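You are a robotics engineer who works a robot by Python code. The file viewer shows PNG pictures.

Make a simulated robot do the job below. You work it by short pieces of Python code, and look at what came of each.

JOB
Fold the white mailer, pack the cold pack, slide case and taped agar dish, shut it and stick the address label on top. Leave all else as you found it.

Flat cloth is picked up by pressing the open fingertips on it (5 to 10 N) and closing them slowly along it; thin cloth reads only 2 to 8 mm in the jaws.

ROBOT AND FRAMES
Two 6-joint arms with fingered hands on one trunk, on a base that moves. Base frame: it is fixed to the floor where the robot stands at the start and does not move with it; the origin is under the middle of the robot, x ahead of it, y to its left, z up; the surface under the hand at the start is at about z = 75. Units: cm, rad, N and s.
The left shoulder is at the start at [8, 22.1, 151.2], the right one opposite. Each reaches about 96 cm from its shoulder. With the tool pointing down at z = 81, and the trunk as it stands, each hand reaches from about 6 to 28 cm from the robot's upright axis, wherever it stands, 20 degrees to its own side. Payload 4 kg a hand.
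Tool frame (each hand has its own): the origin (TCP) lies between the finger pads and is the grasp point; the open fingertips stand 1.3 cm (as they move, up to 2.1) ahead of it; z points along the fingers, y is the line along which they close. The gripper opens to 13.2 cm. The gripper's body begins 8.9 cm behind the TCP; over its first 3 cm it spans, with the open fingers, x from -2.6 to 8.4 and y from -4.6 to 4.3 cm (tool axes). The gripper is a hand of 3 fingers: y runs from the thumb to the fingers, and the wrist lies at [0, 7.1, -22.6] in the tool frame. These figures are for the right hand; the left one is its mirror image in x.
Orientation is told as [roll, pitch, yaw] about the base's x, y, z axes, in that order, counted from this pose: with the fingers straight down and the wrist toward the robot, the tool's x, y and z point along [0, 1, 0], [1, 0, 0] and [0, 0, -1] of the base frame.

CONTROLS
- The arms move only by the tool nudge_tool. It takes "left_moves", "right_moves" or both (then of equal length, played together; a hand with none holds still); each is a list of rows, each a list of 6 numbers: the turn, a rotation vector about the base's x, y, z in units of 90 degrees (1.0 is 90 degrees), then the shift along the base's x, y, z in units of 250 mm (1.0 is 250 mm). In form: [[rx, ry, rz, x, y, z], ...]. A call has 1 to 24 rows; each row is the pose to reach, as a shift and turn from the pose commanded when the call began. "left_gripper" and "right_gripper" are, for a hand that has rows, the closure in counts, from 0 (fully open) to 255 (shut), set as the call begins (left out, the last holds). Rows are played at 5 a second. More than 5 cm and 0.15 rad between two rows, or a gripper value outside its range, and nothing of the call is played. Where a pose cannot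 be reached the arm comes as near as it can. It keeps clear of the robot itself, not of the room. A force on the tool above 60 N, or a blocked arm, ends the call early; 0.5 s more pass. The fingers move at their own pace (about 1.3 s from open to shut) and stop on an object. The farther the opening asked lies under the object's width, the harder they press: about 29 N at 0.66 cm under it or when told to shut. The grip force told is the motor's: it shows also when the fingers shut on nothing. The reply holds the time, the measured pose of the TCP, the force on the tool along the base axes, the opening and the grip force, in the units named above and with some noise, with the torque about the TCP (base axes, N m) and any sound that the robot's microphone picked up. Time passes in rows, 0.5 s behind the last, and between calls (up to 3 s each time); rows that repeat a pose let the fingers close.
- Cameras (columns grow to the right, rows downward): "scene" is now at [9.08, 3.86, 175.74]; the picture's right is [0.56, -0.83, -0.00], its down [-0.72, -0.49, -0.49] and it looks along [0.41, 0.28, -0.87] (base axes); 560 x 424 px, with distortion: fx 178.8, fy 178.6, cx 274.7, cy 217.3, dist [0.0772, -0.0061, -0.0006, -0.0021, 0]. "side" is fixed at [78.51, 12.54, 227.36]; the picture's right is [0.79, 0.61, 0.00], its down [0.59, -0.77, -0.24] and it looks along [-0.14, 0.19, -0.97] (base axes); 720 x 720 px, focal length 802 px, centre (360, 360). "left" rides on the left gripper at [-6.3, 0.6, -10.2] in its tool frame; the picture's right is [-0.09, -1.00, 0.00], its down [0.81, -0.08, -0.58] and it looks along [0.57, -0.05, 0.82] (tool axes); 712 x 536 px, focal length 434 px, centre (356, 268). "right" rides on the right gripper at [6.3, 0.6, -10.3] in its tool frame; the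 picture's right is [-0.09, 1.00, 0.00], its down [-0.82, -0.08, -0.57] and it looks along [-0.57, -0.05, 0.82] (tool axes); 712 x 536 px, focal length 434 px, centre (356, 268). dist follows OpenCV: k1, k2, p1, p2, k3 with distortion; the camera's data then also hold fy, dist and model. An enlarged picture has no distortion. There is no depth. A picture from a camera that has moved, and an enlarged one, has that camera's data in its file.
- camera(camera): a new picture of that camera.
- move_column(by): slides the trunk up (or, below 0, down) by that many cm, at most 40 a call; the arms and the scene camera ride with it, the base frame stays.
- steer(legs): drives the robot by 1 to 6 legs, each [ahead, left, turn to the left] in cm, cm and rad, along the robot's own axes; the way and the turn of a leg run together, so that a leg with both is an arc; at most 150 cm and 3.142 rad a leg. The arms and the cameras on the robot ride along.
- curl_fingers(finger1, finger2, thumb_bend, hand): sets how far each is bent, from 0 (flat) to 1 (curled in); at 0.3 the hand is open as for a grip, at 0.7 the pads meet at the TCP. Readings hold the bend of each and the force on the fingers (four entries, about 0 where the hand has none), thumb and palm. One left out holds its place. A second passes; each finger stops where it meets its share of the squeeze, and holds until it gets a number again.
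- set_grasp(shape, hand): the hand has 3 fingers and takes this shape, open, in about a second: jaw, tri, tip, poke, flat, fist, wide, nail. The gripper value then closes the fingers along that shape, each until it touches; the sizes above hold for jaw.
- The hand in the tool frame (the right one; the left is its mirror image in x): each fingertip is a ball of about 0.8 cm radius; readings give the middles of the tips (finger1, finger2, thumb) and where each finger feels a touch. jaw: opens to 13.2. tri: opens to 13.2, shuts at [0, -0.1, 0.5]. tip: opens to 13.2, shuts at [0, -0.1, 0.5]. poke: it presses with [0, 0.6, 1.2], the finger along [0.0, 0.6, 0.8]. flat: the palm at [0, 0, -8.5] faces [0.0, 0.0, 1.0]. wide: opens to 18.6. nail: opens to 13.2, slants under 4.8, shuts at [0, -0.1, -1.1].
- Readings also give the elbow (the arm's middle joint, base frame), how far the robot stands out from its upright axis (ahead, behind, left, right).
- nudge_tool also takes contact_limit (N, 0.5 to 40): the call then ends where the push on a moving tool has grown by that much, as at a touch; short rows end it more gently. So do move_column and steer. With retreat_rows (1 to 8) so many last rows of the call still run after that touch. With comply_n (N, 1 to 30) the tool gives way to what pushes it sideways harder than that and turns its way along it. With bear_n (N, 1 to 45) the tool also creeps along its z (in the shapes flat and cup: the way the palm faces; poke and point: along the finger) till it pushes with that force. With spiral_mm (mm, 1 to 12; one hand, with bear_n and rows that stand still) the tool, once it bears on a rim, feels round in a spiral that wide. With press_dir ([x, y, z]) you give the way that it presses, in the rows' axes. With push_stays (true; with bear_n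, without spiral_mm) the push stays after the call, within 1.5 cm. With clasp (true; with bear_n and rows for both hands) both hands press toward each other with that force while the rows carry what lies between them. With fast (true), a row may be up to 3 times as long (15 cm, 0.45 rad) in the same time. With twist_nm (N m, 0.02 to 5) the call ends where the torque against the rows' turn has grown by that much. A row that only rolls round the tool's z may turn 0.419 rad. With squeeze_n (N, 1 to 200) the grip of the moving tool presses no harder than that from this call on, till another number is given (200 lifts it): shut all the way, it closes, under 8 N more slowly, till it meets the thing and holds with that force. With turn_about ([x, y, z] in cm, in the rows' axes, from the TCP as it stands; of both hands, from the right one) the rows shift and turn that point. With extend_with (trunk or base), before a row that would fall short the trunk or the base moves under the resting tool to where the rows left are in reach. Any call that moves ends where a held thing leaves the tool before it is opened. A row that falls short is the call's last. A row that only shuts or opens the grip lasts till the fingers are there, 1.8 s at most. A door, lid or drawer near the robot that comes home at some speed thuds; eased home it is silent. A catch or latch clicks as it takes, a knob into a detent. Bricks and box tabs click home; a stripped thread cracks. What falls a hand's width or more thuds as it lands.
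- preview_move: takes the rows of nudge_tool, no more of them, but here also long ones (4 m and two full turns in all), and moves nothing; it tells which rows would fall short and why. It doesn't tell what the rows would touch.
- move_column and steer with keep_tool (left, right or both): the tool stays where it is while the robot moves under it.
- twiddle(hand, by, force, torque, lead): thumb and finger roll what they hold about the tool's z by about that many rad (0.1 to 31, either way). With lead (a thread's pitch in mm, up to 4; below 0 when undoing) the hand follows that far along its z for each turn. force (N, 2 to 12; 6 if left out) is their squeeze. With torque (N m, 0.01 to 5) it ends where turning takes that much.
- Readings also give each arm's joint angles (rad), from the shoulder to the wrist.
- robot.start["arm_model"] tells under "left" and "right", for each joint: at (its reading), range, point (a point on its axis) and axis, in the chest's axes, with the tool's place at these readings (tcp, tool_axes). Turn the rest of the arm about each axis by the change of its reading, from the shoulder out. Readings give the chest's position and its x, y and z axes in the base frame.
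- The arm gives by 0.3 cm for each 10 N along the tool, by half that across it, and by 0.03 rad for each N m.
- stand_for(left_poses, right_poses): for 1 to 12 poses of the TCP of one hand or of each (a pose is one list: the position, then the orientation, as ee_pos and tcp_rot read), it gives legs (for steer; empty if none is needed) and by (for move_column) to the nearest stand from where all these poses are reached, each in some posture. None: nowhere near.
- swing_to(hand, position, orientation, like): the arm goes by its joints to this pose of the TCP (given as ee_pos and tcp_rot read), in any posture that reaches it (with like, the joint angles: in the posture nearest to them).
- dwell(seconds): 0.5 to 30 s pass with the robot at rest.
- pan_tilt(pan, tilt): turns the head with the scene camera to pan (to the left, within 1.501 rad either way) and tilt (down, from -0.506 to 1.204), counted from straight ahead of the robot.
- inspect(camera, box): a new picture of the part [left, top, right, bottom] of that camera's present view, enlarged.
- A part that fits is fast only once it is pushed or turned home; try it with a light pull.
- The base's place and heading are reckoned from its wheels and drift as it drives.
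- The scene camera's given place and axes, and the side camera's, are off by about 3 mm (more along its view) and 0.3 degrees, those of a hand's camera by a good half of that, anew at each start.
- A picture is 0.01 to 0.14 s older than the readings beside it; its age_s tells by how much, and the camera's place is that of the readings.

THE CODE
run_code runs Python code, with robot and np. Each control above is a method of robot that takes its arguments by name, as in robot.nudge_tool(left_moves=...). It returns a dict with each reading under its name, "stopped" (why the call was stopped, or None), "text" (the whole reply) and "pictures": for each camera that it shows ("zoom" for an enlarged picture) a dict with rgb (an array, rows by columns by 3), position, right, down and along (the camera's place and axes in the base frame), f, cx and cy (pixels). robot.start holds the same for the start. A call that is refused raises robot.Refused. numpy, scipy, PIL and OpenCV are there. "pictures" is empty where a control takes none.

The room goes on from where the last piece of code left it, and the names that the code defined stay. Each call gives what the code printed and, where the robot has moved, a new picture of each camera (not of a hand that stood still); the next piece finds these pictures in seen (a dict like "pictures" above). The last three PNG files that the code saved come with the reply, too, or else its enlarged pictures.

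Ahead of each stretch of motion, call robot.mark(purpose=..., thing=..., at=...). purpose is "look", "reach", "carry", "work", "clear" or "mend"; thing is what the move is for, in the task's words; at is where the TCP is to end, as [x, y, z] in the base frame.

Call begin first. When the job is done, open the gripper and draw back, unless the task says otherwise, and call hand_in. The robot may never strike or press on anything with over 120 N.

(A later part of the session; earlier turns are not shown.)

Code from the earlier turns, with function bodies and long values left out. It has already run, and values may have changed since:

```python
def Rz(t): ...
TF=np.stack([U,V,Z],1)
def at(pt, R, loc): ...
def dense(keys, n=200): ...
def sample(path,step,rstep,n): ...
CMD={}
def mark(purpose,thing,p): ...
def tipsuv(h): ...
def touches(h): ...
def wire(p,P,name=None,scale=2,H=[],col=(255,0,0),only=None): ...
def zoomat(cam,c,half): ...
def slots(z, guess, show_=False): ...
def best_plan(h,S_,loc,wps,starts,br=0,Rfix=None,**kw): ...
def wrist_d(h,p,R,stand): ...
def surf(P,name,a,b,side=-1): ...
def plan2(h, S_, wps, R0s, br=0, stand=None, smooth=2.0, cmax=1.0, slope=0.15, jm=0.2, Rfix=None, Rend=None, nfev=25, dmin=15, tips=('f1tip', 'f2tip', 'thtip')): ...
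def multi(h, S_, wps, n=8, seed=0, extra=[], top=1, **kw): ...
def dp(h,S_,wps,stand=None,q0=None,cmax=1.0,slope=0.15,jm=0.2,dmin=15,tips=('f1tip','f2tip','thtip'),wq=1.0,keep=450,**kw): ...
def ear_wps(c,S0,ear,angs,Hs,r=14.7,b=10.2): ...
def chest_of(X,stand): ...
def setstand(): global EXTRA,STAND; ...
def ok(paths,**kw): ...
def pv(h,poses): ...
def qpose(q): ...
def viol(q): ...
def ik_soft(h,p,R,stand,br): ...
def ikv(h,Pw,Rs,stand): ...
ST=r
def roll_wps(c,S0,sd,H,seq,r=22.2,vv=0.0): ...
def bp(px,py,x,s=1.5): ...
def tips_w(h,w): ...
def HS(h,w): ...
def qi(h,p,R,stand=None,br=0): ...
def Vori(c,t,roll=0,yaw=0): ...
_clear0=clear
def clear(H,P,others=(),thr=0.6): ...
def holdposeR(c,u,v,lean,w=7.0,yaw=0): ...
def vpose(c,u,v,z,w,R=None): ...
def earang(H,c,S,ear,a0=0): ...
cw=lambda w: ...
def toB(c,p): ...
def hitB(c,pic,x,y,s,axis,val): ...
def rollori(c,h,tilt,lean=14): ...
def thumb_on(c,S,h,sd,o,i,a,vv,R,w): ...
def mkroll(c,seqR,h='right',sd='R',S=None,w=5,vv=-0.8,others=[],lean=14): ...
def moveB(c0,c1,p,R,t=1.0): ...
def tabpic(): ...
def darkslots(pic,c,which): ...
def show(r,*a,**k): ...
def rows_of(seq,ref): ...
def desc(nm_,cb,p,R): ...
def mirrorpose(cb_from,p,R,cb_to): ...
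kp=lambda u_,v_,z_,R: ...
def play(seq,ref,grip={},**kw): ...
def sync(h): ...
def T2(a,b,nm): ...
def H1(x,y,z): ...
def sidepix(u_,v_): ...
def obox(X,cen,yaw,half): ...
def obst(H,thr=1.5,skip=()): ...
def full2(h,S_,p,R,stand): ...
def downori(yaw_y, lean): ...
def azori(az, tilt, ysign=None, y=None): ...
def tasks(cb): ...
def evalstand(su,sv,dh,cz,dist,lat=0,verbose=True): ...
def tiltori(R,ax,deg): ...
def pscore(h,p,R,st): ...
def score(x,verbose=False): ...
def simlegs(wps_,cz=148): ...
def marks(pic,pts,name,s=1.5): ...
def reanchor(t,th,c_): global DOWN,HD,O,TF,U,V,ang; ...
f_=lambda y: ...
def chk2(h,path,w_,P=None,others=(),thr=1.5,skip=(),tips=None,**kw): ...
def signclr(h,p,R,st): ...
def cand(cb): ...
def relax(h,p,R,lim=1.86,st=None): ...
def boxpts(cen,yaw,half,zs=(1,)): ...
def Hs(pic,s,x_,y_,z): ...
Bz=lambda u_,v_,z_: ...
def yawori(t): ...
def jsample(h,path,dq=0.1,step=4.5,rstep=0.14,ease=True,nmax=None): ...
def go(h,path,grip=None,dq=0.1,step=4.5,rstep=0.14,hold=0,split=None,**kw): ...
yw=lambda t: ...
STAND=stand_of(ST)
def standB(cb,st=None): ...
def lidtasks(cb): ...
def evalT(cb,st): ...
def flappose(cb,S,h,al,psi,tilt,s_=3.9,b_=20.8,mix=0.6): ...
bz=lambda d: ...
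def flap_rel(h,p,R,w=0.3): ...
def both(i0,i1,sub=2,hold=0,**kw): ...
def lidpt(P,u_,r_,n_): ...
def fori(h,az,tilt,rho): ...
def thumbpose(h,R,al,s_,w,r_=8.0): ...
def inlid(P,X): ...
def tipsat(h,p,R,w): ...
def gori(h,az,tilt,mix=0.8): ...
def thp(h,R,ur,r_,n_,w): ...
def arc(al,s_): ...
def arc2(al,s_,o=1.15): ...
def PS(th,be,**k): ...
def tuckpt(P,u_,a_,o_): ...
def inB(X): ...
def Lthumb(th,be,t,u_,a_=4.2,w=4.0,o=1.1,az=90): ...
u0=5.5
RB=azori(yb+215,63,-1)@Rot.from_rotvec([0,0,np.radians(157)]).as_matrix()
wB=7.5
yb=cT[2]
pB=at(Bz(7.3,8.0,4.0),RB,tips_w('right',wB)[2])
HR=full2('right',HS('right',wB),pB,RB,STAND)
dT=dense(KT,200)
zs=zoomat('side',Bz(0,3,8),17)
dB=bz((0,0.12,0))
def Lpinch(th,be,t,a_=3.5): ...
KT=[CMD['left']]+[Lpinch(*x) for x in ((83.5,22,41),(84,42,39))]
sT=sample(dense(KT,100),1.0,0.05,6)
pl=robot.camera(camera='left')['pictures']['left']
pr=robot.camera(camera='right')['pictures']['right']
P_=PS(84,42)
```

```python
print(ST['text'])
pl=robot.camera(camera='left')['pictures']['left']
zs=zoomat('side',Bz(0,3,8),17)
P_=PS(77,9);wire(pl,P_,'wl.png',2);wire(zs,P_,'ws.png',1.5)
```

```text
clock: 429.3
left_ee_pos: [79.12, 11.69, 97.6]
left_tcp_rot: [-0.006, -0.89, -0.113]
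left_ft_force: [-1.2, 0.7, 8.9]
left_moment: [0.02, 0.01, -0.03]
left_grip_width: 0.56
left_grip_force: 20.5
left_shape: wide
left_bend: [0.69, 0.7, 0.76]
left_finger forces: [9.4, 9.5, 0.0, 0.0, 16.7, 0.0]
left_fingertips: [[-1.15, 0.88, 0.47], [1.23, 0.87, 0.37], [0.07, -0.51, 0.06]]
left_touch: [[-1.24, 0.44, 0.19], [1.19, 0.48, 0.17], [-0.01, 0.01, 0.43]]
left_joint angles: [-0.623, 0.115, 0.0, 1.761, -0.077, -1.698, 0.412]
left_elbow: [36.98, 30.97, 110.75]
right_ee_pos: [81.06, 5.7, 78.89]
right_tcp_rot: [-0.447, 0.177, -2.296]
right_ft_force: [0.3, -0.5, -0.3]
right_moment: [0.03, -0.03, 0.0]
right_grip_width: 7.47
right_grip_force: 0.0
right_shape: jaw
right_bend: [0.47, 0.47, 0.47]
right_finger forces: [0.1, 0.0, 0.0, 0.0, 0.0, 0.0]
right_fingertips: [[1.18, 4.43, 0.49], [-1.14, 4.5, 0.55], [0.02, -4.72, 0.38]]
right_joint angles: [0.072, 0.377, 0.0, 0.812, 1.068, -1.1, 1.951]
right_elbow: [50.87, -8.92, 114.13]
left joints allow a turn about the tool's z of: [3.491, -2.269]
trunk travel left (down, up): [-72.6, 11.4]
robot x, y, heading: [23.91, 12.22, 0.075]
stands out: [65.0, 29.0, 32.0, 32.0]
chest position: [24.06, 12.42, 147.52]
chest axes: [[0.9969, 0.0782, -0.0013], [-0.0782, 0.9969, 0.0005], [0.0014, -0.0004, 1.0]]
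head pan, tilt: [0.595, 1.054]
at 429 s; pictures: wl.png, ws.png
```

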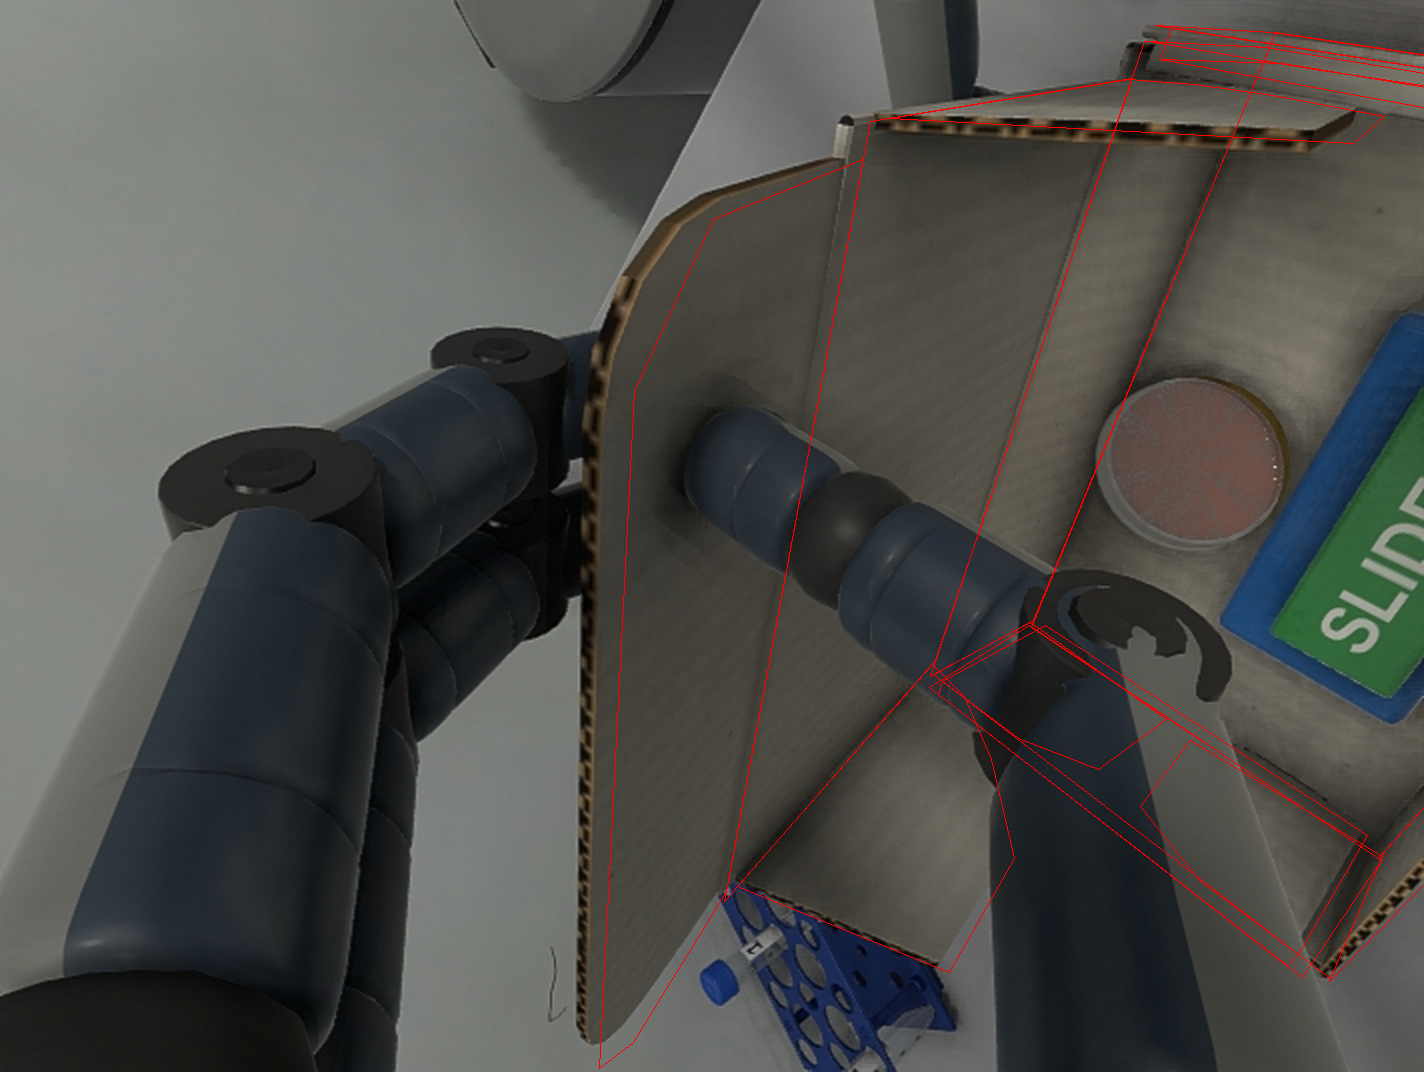

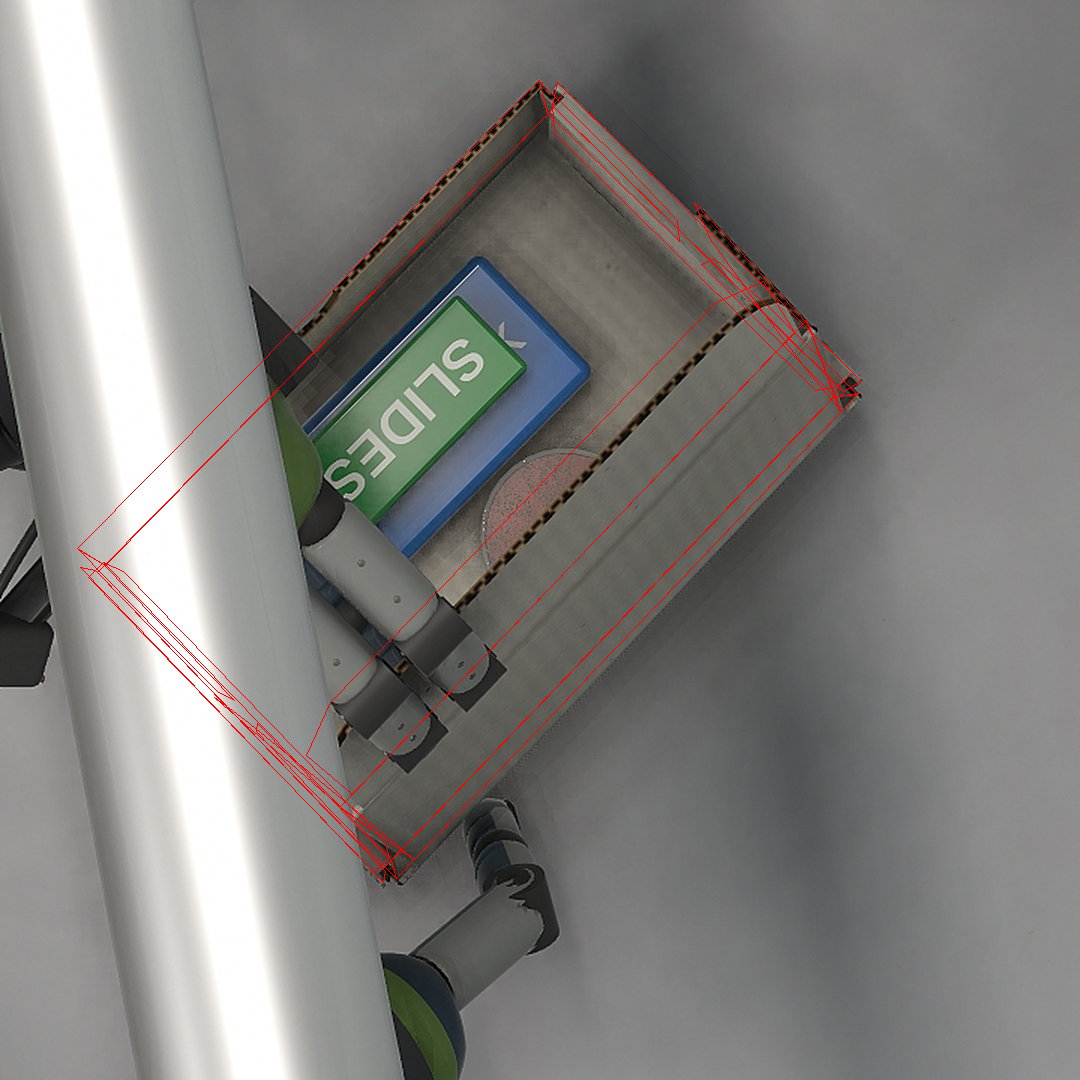

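```python
KT=[CMD['left']]+[Lpinch(*x,a_=3.4) for x in ((79.5,42,38),(81,58,36))]
for p,R in KT: print(inB(p))
sT=sample(dense(KT,100),1.0,0.05,5)
r=play({'left':sT},{'left':KT[0]},{});touches('left');touches('right')
print(inB(tipsuv('left')),r['left_moment'])
pl=robot.camera(camera='left')['pictures']['left'];pr=robot.camera(camera='right')['pictures']['right']
P_=PS(81,58);wire(pl,P_,'wl.png',1.5);wire(pr,P_,'wr.png',1.5)
```

```text
[[ 5.6   2.85 21.93]]
[[ 5.6   1.74 21.5 ]]
[[ 5.6   1.63 20.81]]
t 430.8 stopped: None | base [23.91, 12.22, 0.075] chest [23.96, 12.5, 147.61]
  left uvz [-1.4 13.6 96.7] z [ 0.67  0.45 -0.58] y [0.49 0.32 0.81] F [-2.68 -0.7  12.7 ] w 0.66 g 20.1 ff [10.4, 10.6, 0.0, 0.0, 18.4, 0.0]
  right uvz [ 5.12 11.1  78.87] z [-0.43  0.17 -0.89] y [-0.02 -0.98 -0.18] F [0.65 0.16 0.1 ] w 7.47 g 0.0 ff [0.0, 0.1, 0.0, 0.0, 0.0, 0.1]
  >> left joints allow a turn about the tool's z of: [3.665, -2.269]
   touch left [-1.21  0.81  0.34] rel [-0.05 -0.39 -0.14] 0.42 at [-0.1  13.01 97.16]
   touch left [1.19 0.81 0.23] rel [-0.03 -0.4  -0.27] 0.48 at [-1.51 14.96 97.22]
   touch left [-0.01  0.5   0.17] rel [-0.07  0.52  0.38] 0.65 at [-1.03 13.83 97.01]
[[ 6.73  2.63 22.14]
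 [ 4.35  2.63 22.14]
 [ 5.52  1.35 21.56]] [-0.01, -0.06, -0.01]
at 431 s; pictures: scene, left, side, wl.png, wr.png
```

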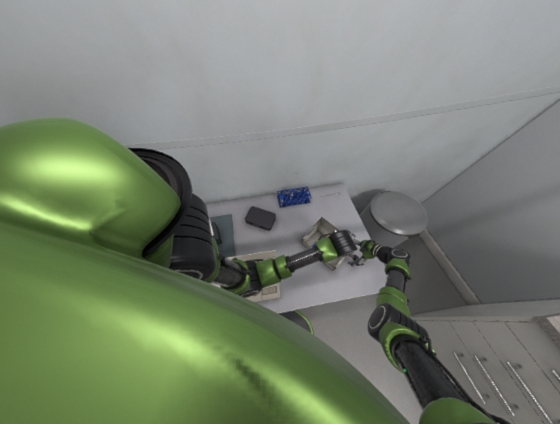

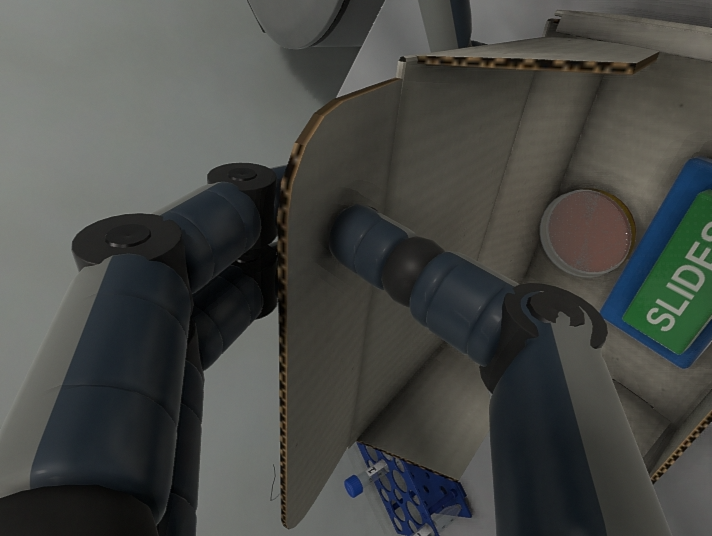

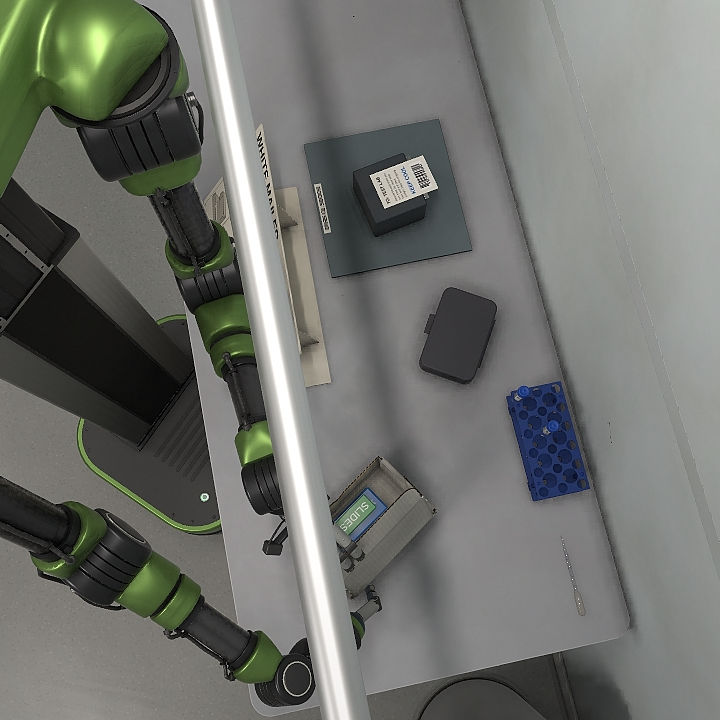

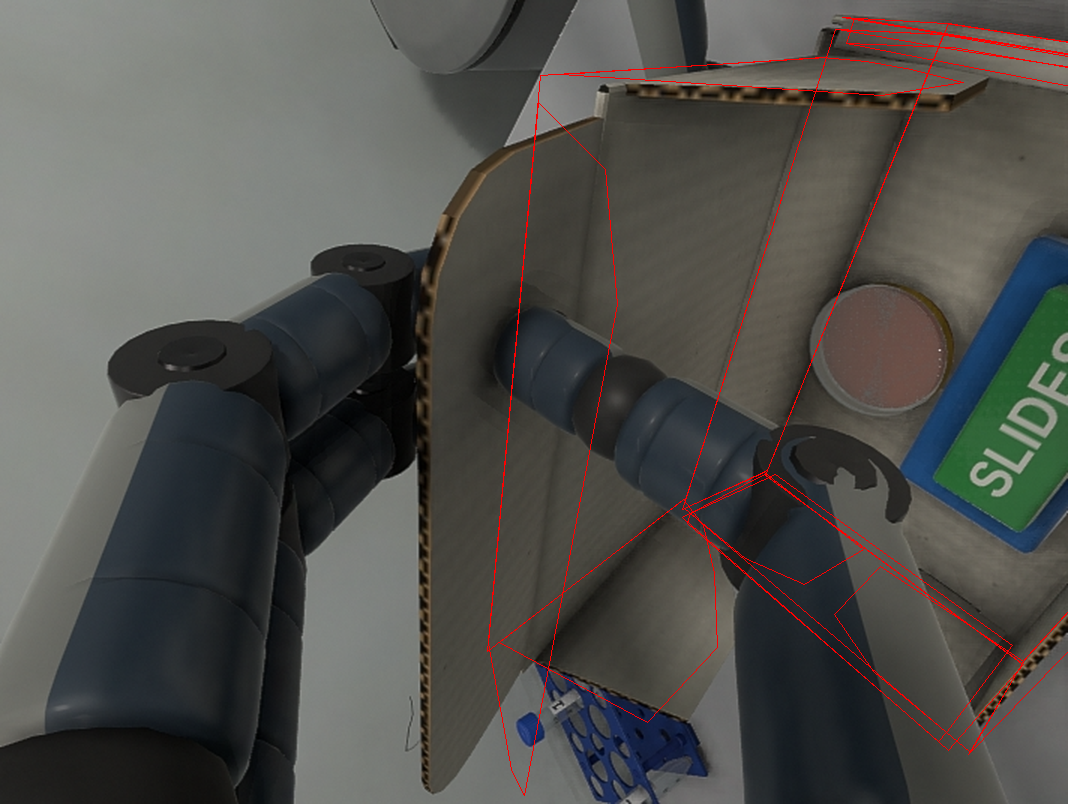

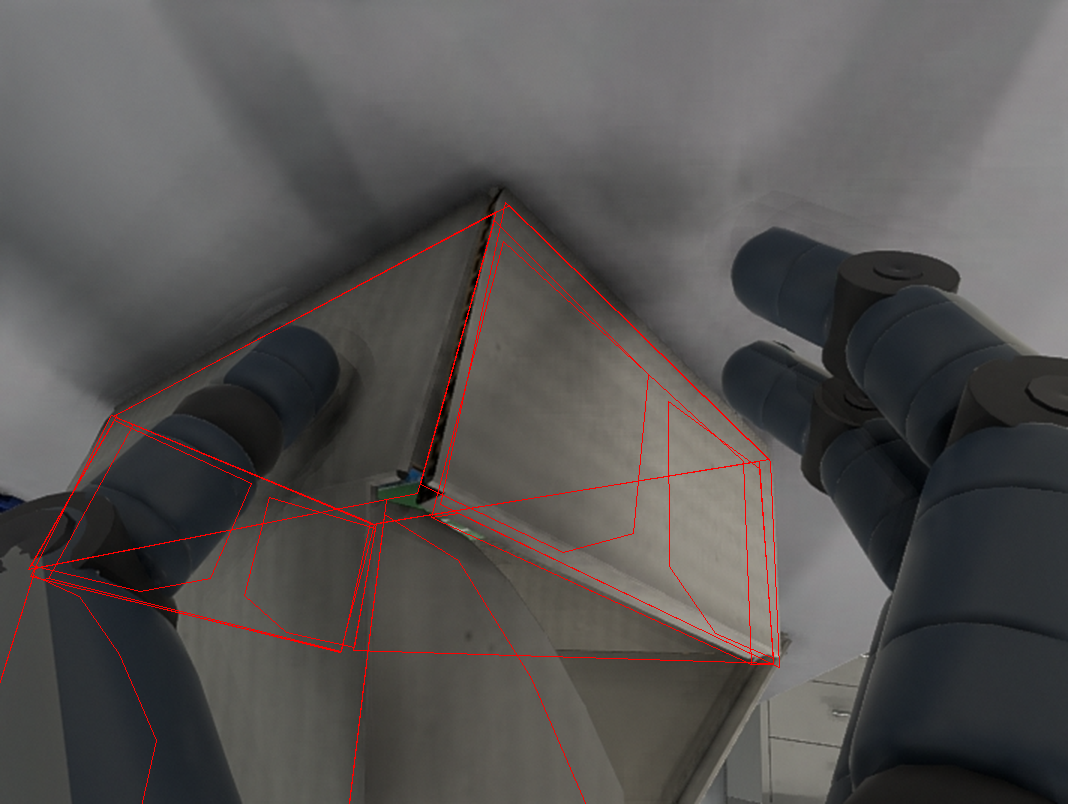

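```python
pl=robot.camera(camera='left')['pictures']['left']
zs=zoomat('side',Bz(0,3,8),17)
P_=PS(75,8);wire(pl,P_,'wl.png',2);wire(zs,P_,'ws.png',1.5)
print(Rz(np.radians(-yb))@TF.T@np.array(ST['left_ft_force']),Rz(np.radians(-yb))@TF.T@np.array(ST['left_moment']))
```

```text
[-0.88 -2.63 12.7 ] [ 0.06 -0.   -0.01]
at 431 s; pictures: wl.png, ws.png
```

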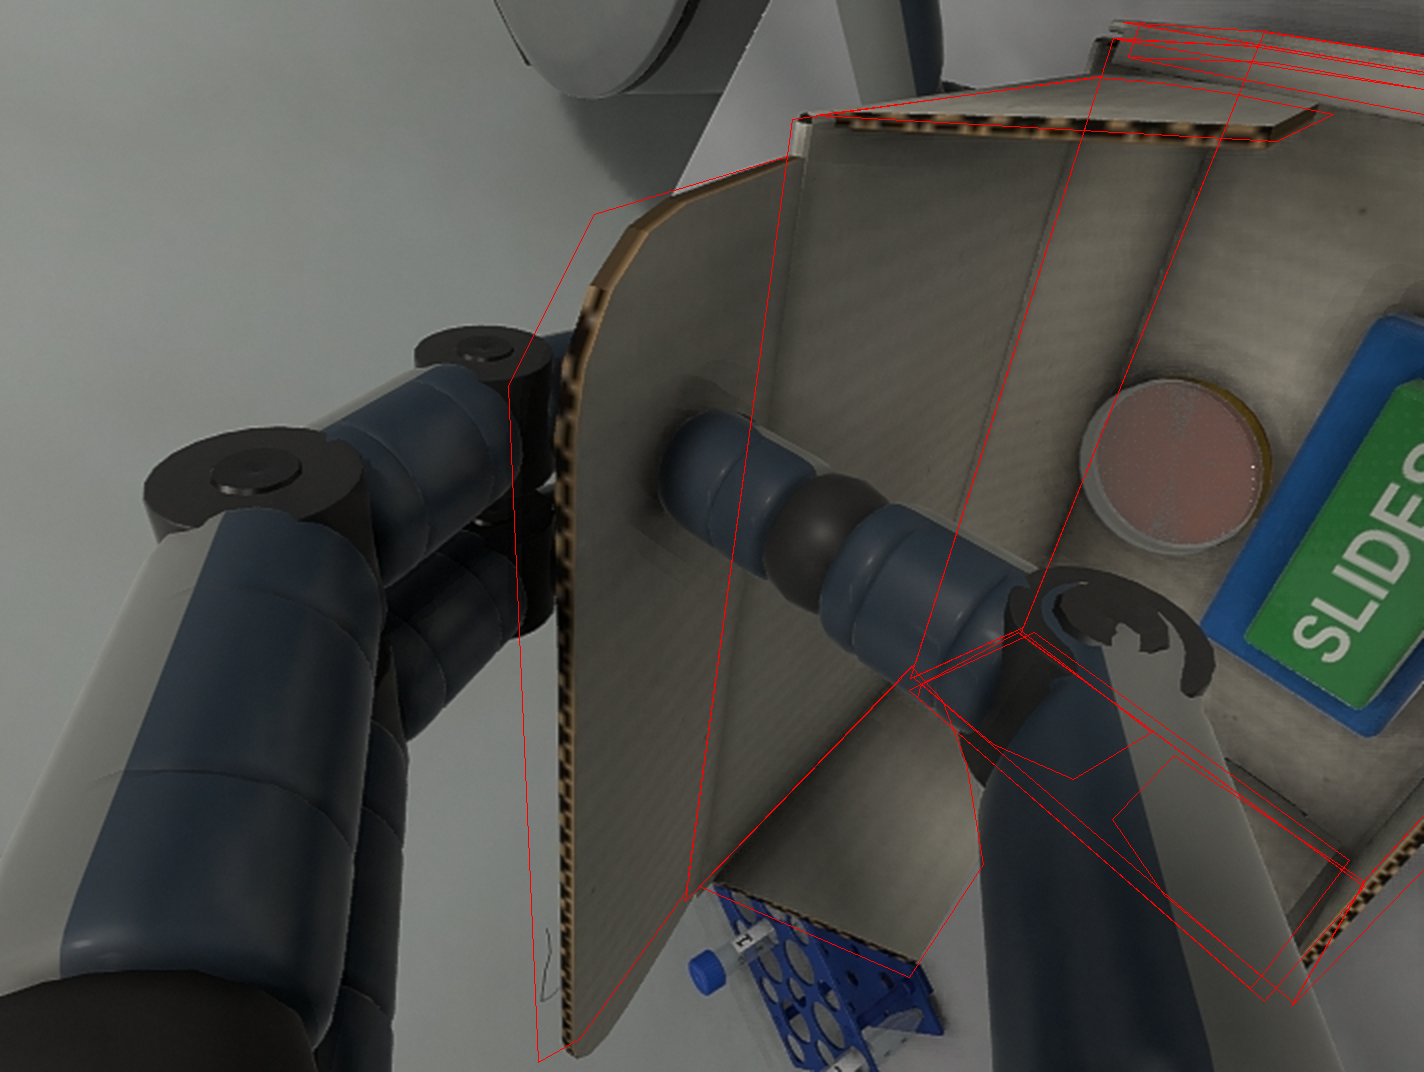

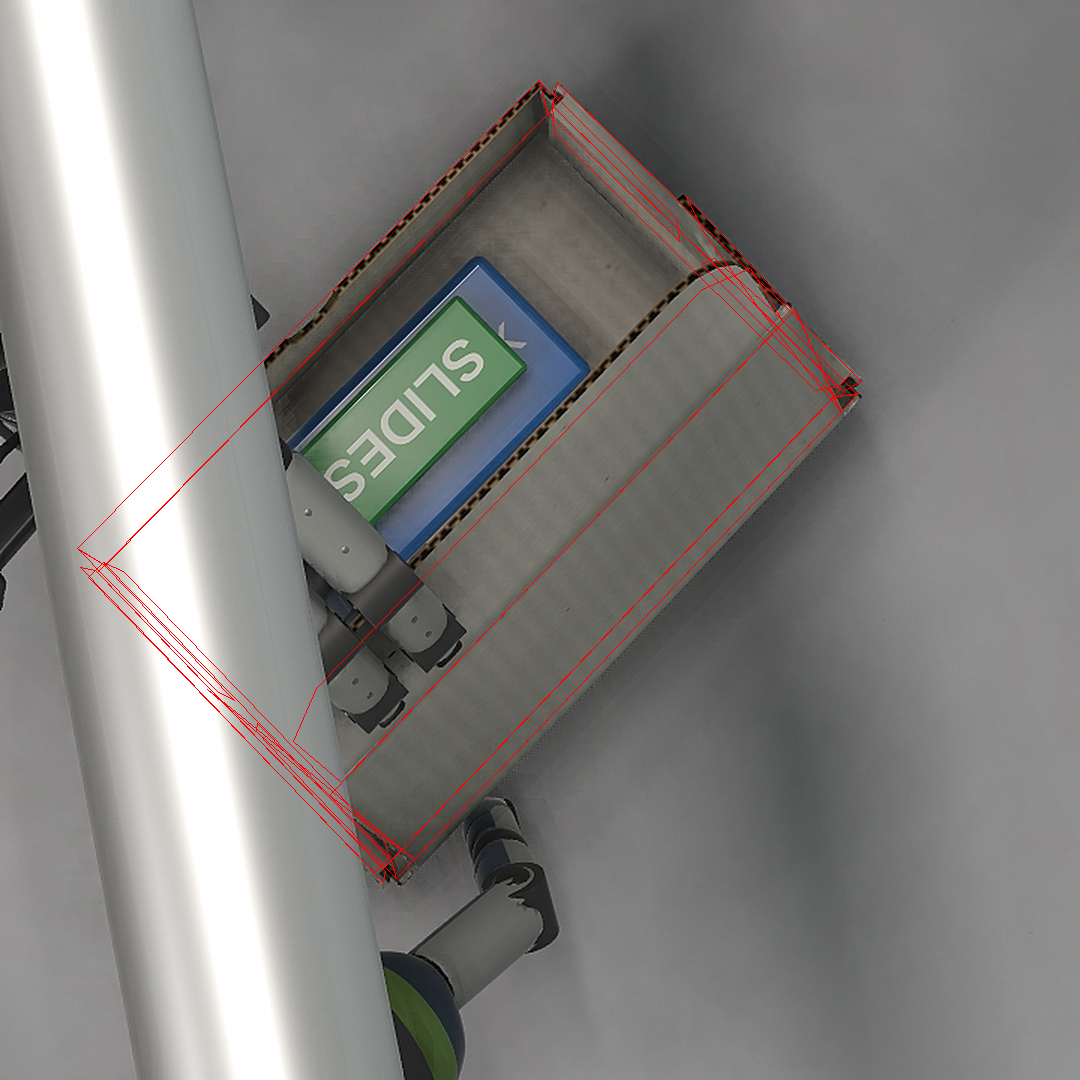

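```python
KT=[CMD['left']]+[Lpinch(*x,a_=3.4) for x in ((81,58,26),(81,60,17))]
for p,R in KT+[Lpinch(82,78,17,3.4),Lpinch(83,98,18,3.4)]:
    H=full2('left',HS('left',0.3),p,R,STAND)
    print(inB(p),qi('left',p,R),'sign %.1f'%signclr('left',p,R,STAND),obst(H,3,('dish',)),{a:b for a,b in _clear0(H,PS(78,50),[HR],1.5).items() if 'tuck' not in a})
print(ok({'left':KT}))
```

```text
[[ 5.6   1.63 20.81]] q [-0.63  0.05  1.76 -0.1  -1.59  0.42] m 0.41 D 52 wd 40 sign 8.0 {} {}
[[ 5.6   1.59 20.74]] q [-0.67 -0.03  1.77 -0.19 -1.37  0.47] m 0.64 D 51 wd 37 sign 8.3 {} {}
[[ 5.6   1.52 20.57]] q [-0.7  -0.09  1.74 -0.29 -1.16  0.55] m 0.82 D 52 wd 35 sign 8.5 {} {}
[[ 5.6   1.53 19.63]] q [-0.7  -0.09  1.71 -0.29 -1.13  0.56] m 0.85 D 53 wd 35 sign 8.5 {} {}
[[ 5.6   1.86 18.55]] q [-0.69 -0.07  1.68 -0.28 -1.12  0.55] m 0.89 D 54 wd 36 sign 8.3 {} {'f1tip-lid': 0.8, 'f2tip-lid': 0.8}
True
at 431 s; pictures: scene, side
```

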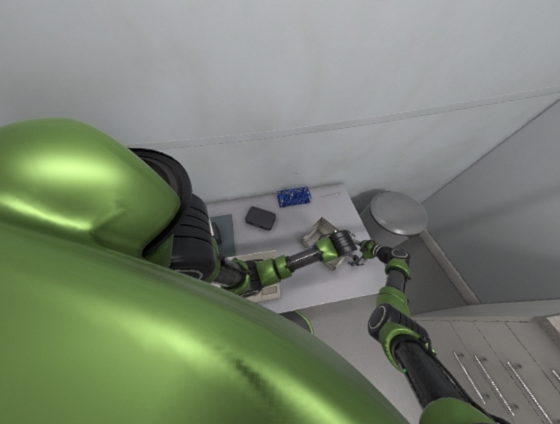

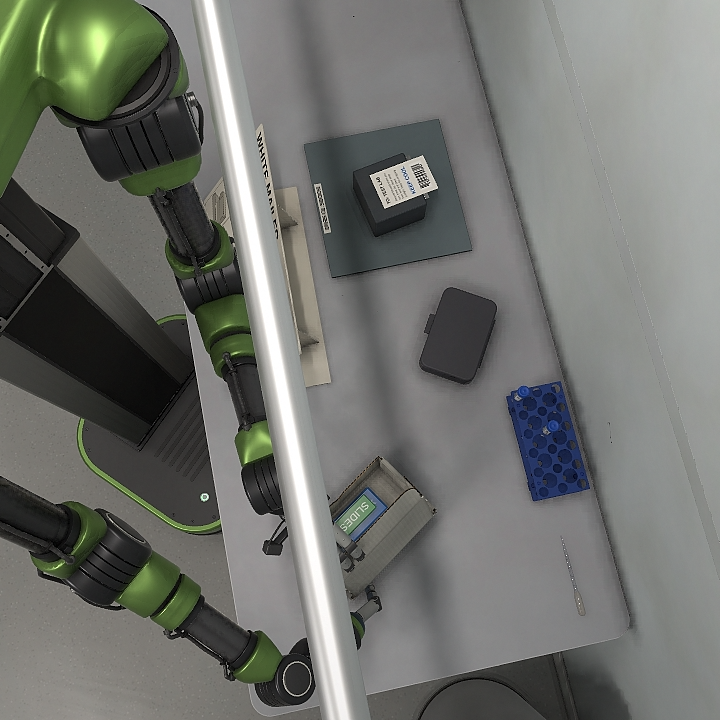

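```python
sT=sample(dense(KT,100),1.0,0.06,7)
r=play({'left':sT},{'left':KT[0]},{});touches('left');touches('right')
print(inB(tipsuv('left')),r['left_moment'],r['left_fingertips'])
pl=robot.camera(camera='left')['pictures']['left'];zs=zoomat('side',Bz(0,3,8),17)
P_=PS(80,50);wire(pl,P_,'wl.png',2);wire(zs,P_,'ws.png',1.5)
```

```text
t 432.7 stopped: None | base [23.91, 12.22, 0.075] chest [23.96, 12.5, 147.62]
  left uvz [-1.42 13.5  96.26] z [ 0.8   0.53 -0.29] y [0.24 0.16 0.96] F [-3.65 -1.26  8.3 ] w 0.53 g 20.1 ff [11.5, 11.5, 0.0, 0.0, 20.2, 0.1]
  right uvz [ 5.1  11.09 78.9 ] z [-0.43  0.17 -0.89] y [-0.02 -0.98 -0.18] F [-0.58  0.69 -0.2 ] w 7.47 g 0.1 ff [0.0, 0.1, 0.0, 0.0, 0.1, 0.0]
  >> left joints allow a turn about the tool's z of: [3.491, -1.745]
   touch left [-1.24  0.99  0.37] rel [-0.01 -0.32 -0.25] 0.41 at [-0.2  12.83 97.11]
   touch left [1.22 0.86 0.37] rel [-0.01 -0.51 -0.25] 0.57 at [-1.59 14.86 96.97]
   touch left [-0.01  0.15  0.67] rel [0.   0.29 0.77] 0.82 at [-0.84 13.87 96.21]
[[ 6.86  2.43 22.09]
 [ 4.4   2.44 22.14]
 [ 5.66  1.32 20.9 ]] [0.02, 0.09, 0.01] [[-1.23, 1.31, 0.62], [1.23, 1.37, 0.62], [-0.01, -0.14, -0.1]]
at 433 s; pictures: scene, left, side, wl.png, ws.png
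```

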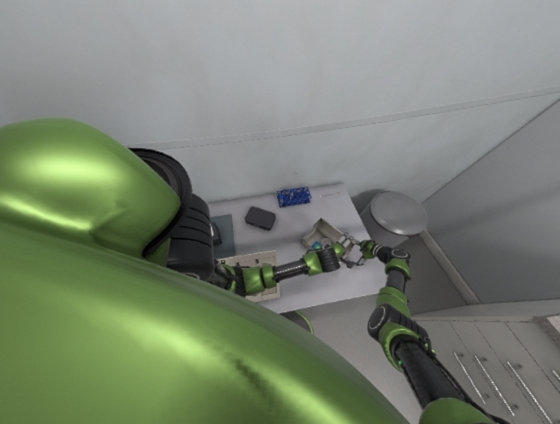

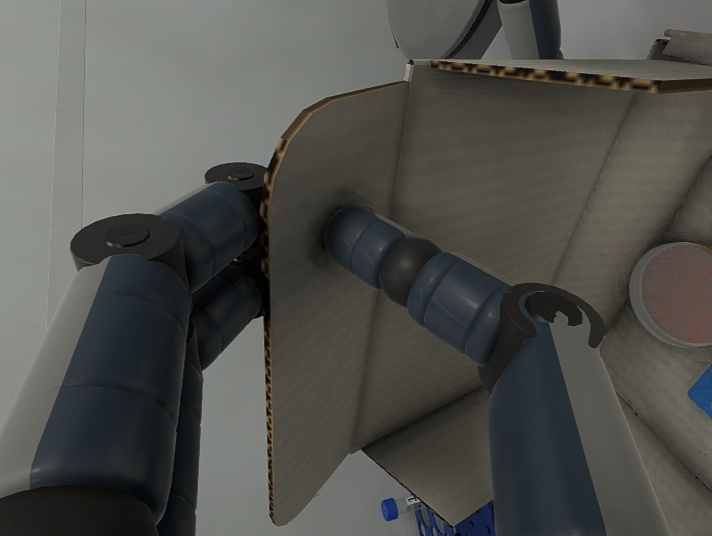

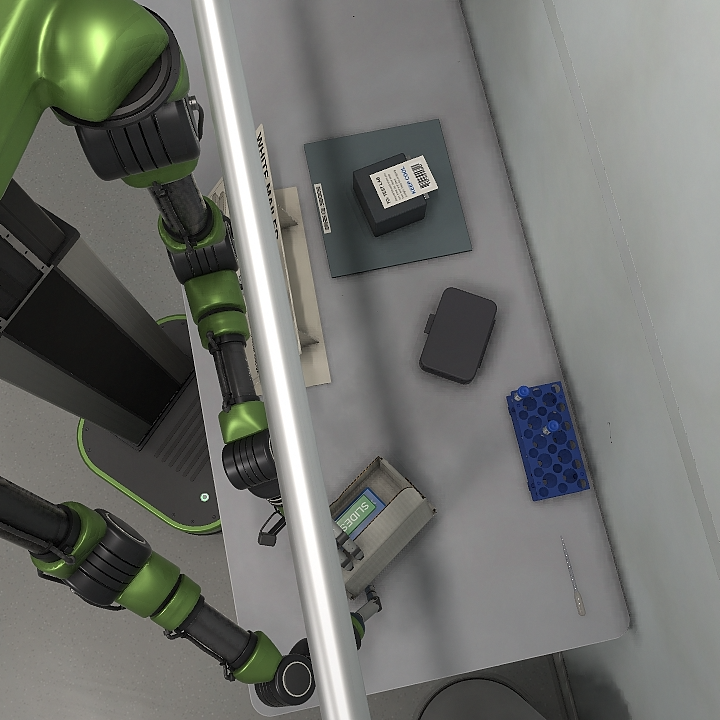

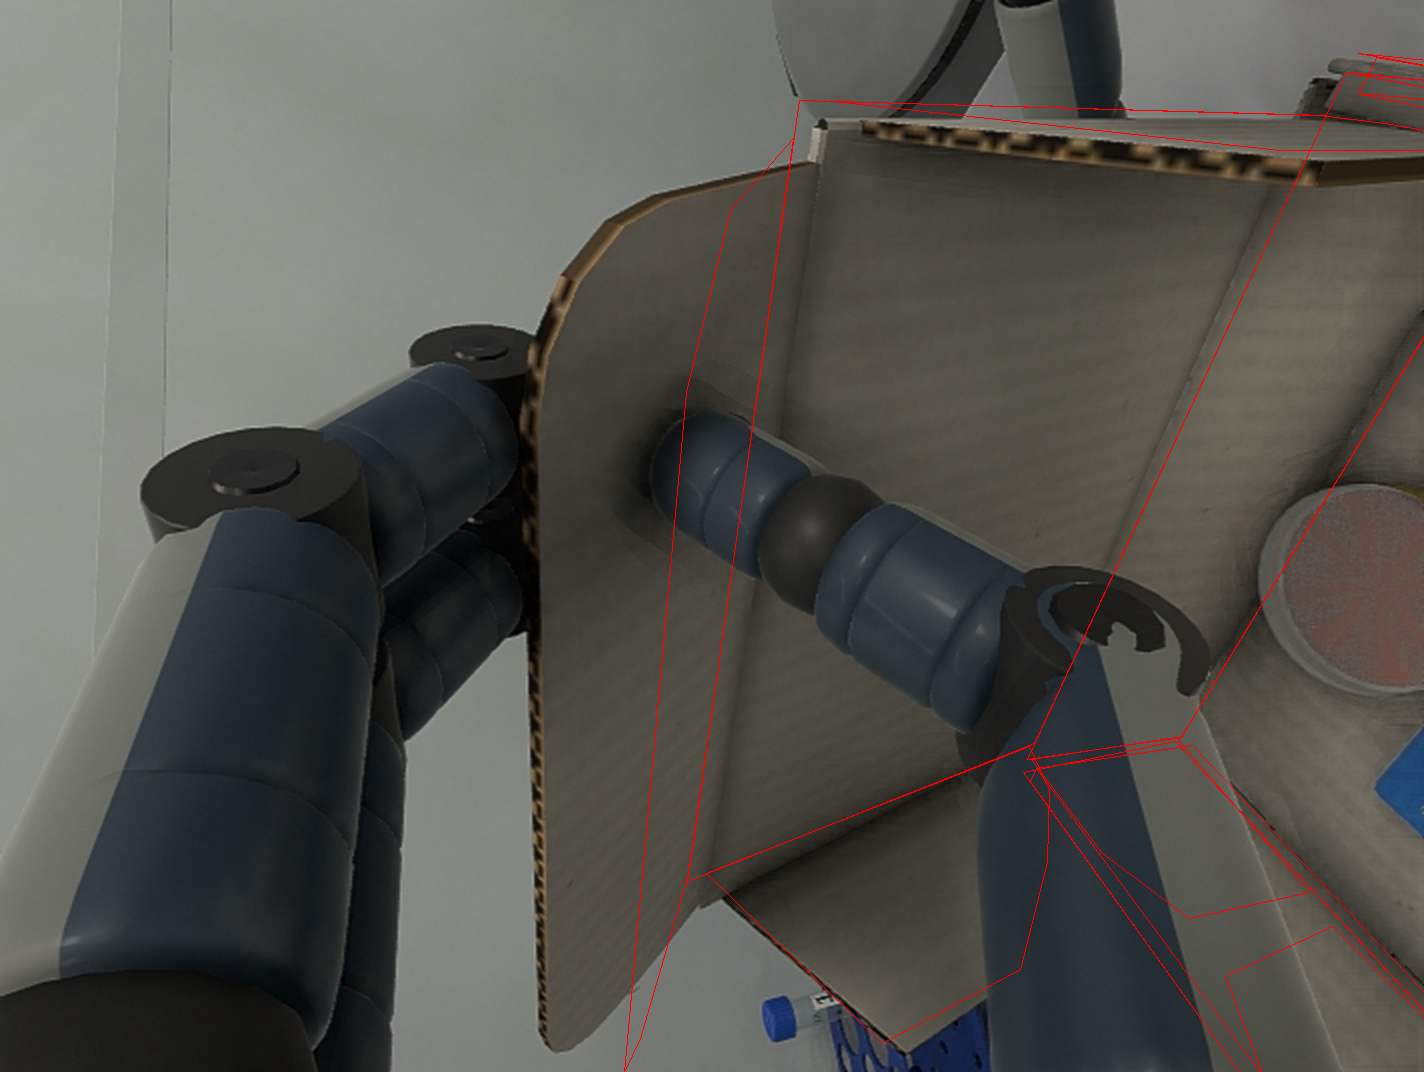

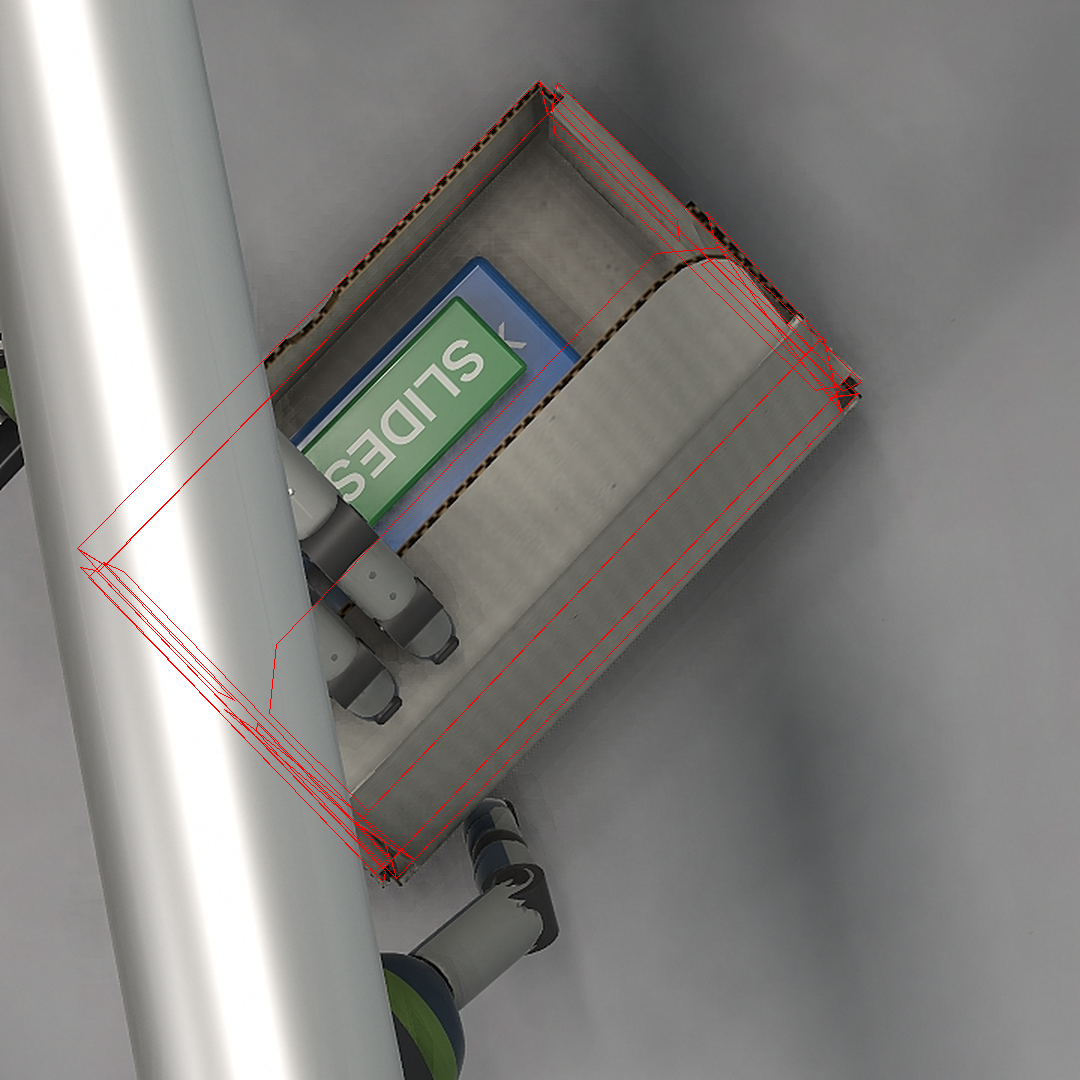

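```python
R17=azori(yb+90,17,'up')
def Lp(v_,z_,t=17):
    R=azori(yb+90,t,'up');return at(Bz(u0+0.1,v_,z_),R,(0,0,0.42)),R
KT=[CMD['left'],Lp(1.6,19.8),Lp(1.45,19.1)]
sT=sample(dense(KT,100),1.0,0.06,4)
r=play({'left':sT},{'left':KT[0]},{});touches('left');touches('right')
print(inB(tipsuv('left')),Rz(np.radians(-yb))@TF.T@np.array(ST['left_ft_force']),Rz(np.radians(-yb))@TF.T@np.array(ST['left_moment']),r['left_fingertips'])
pl=robot.camera(camera='left')['pictures']['left'];zs=zoomat('side',Bz(0,3,8),17)
P_=PS(79,60);wire(pl,P_,'wl.png',2);wire(zs,P_,'ws.png',1.5)
```

```text
t 434.1 stopped: None | base [23.91, 12.22, 0.075] chest [23.93, 12.51, 147.61]
  left uvz [-1.87 13.32 95.19] z [ 0.8   0.53 -0.28] y [0.23 0.16 0.96] F [-4.47  0.01 12.5 ] w 0.55 g 19.8 ff [11.2, 11.2, 0.0, 0.0, 12.5, 0.1]
  right uvz [ 5.1  11.09 78.91] z [-0.43  0.17 -0.89] y [-0.02 -0.98 -0.18] F [ 0.73  0.22 -0.5 ] w 7.53 g 0.0 ff [0.0, 0.0, 0.0, 0.1, 0.5, 0.0]
  >> left joints allow a turn about the tool's z of: [3.491, -1.571]
   touch left [-1.08  0.82  0.56] rel [ 0.15 -0.45  0.04] 0.48 at [-0.63 12.84 95.83]
   touch left [1.13 0.77 0.45] rel [-0.11 -0.48 -0.06] 0.5 at [-1.95 14.62 95.8 ]
   touch left [-0.03  0.47  0.1 ] rel [-0.02  0.61  0.2 ] 0.64 at [-1.66 13.42 95.61]
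   touch right [-0.75 -4.28  0.65] rel [-0.77  0.44  0.27] 0.93 at [ 4.24 15.36 79.41]
[[ 6.77  1.84 21.02]
 [ 4.31  1.82 20.99]
 [ 5.56  0.85 19.83]] [-2.46 -3.73 12.5 ] [ 0.16 -0.03  0.01] [[-1.23, 1.27, 0.52], [1.24, 1.25, 0.51], [-0.01, -0.14, -0.1]]
at 434 s; pictures: scene, left, side, wl.png, ws.png
```

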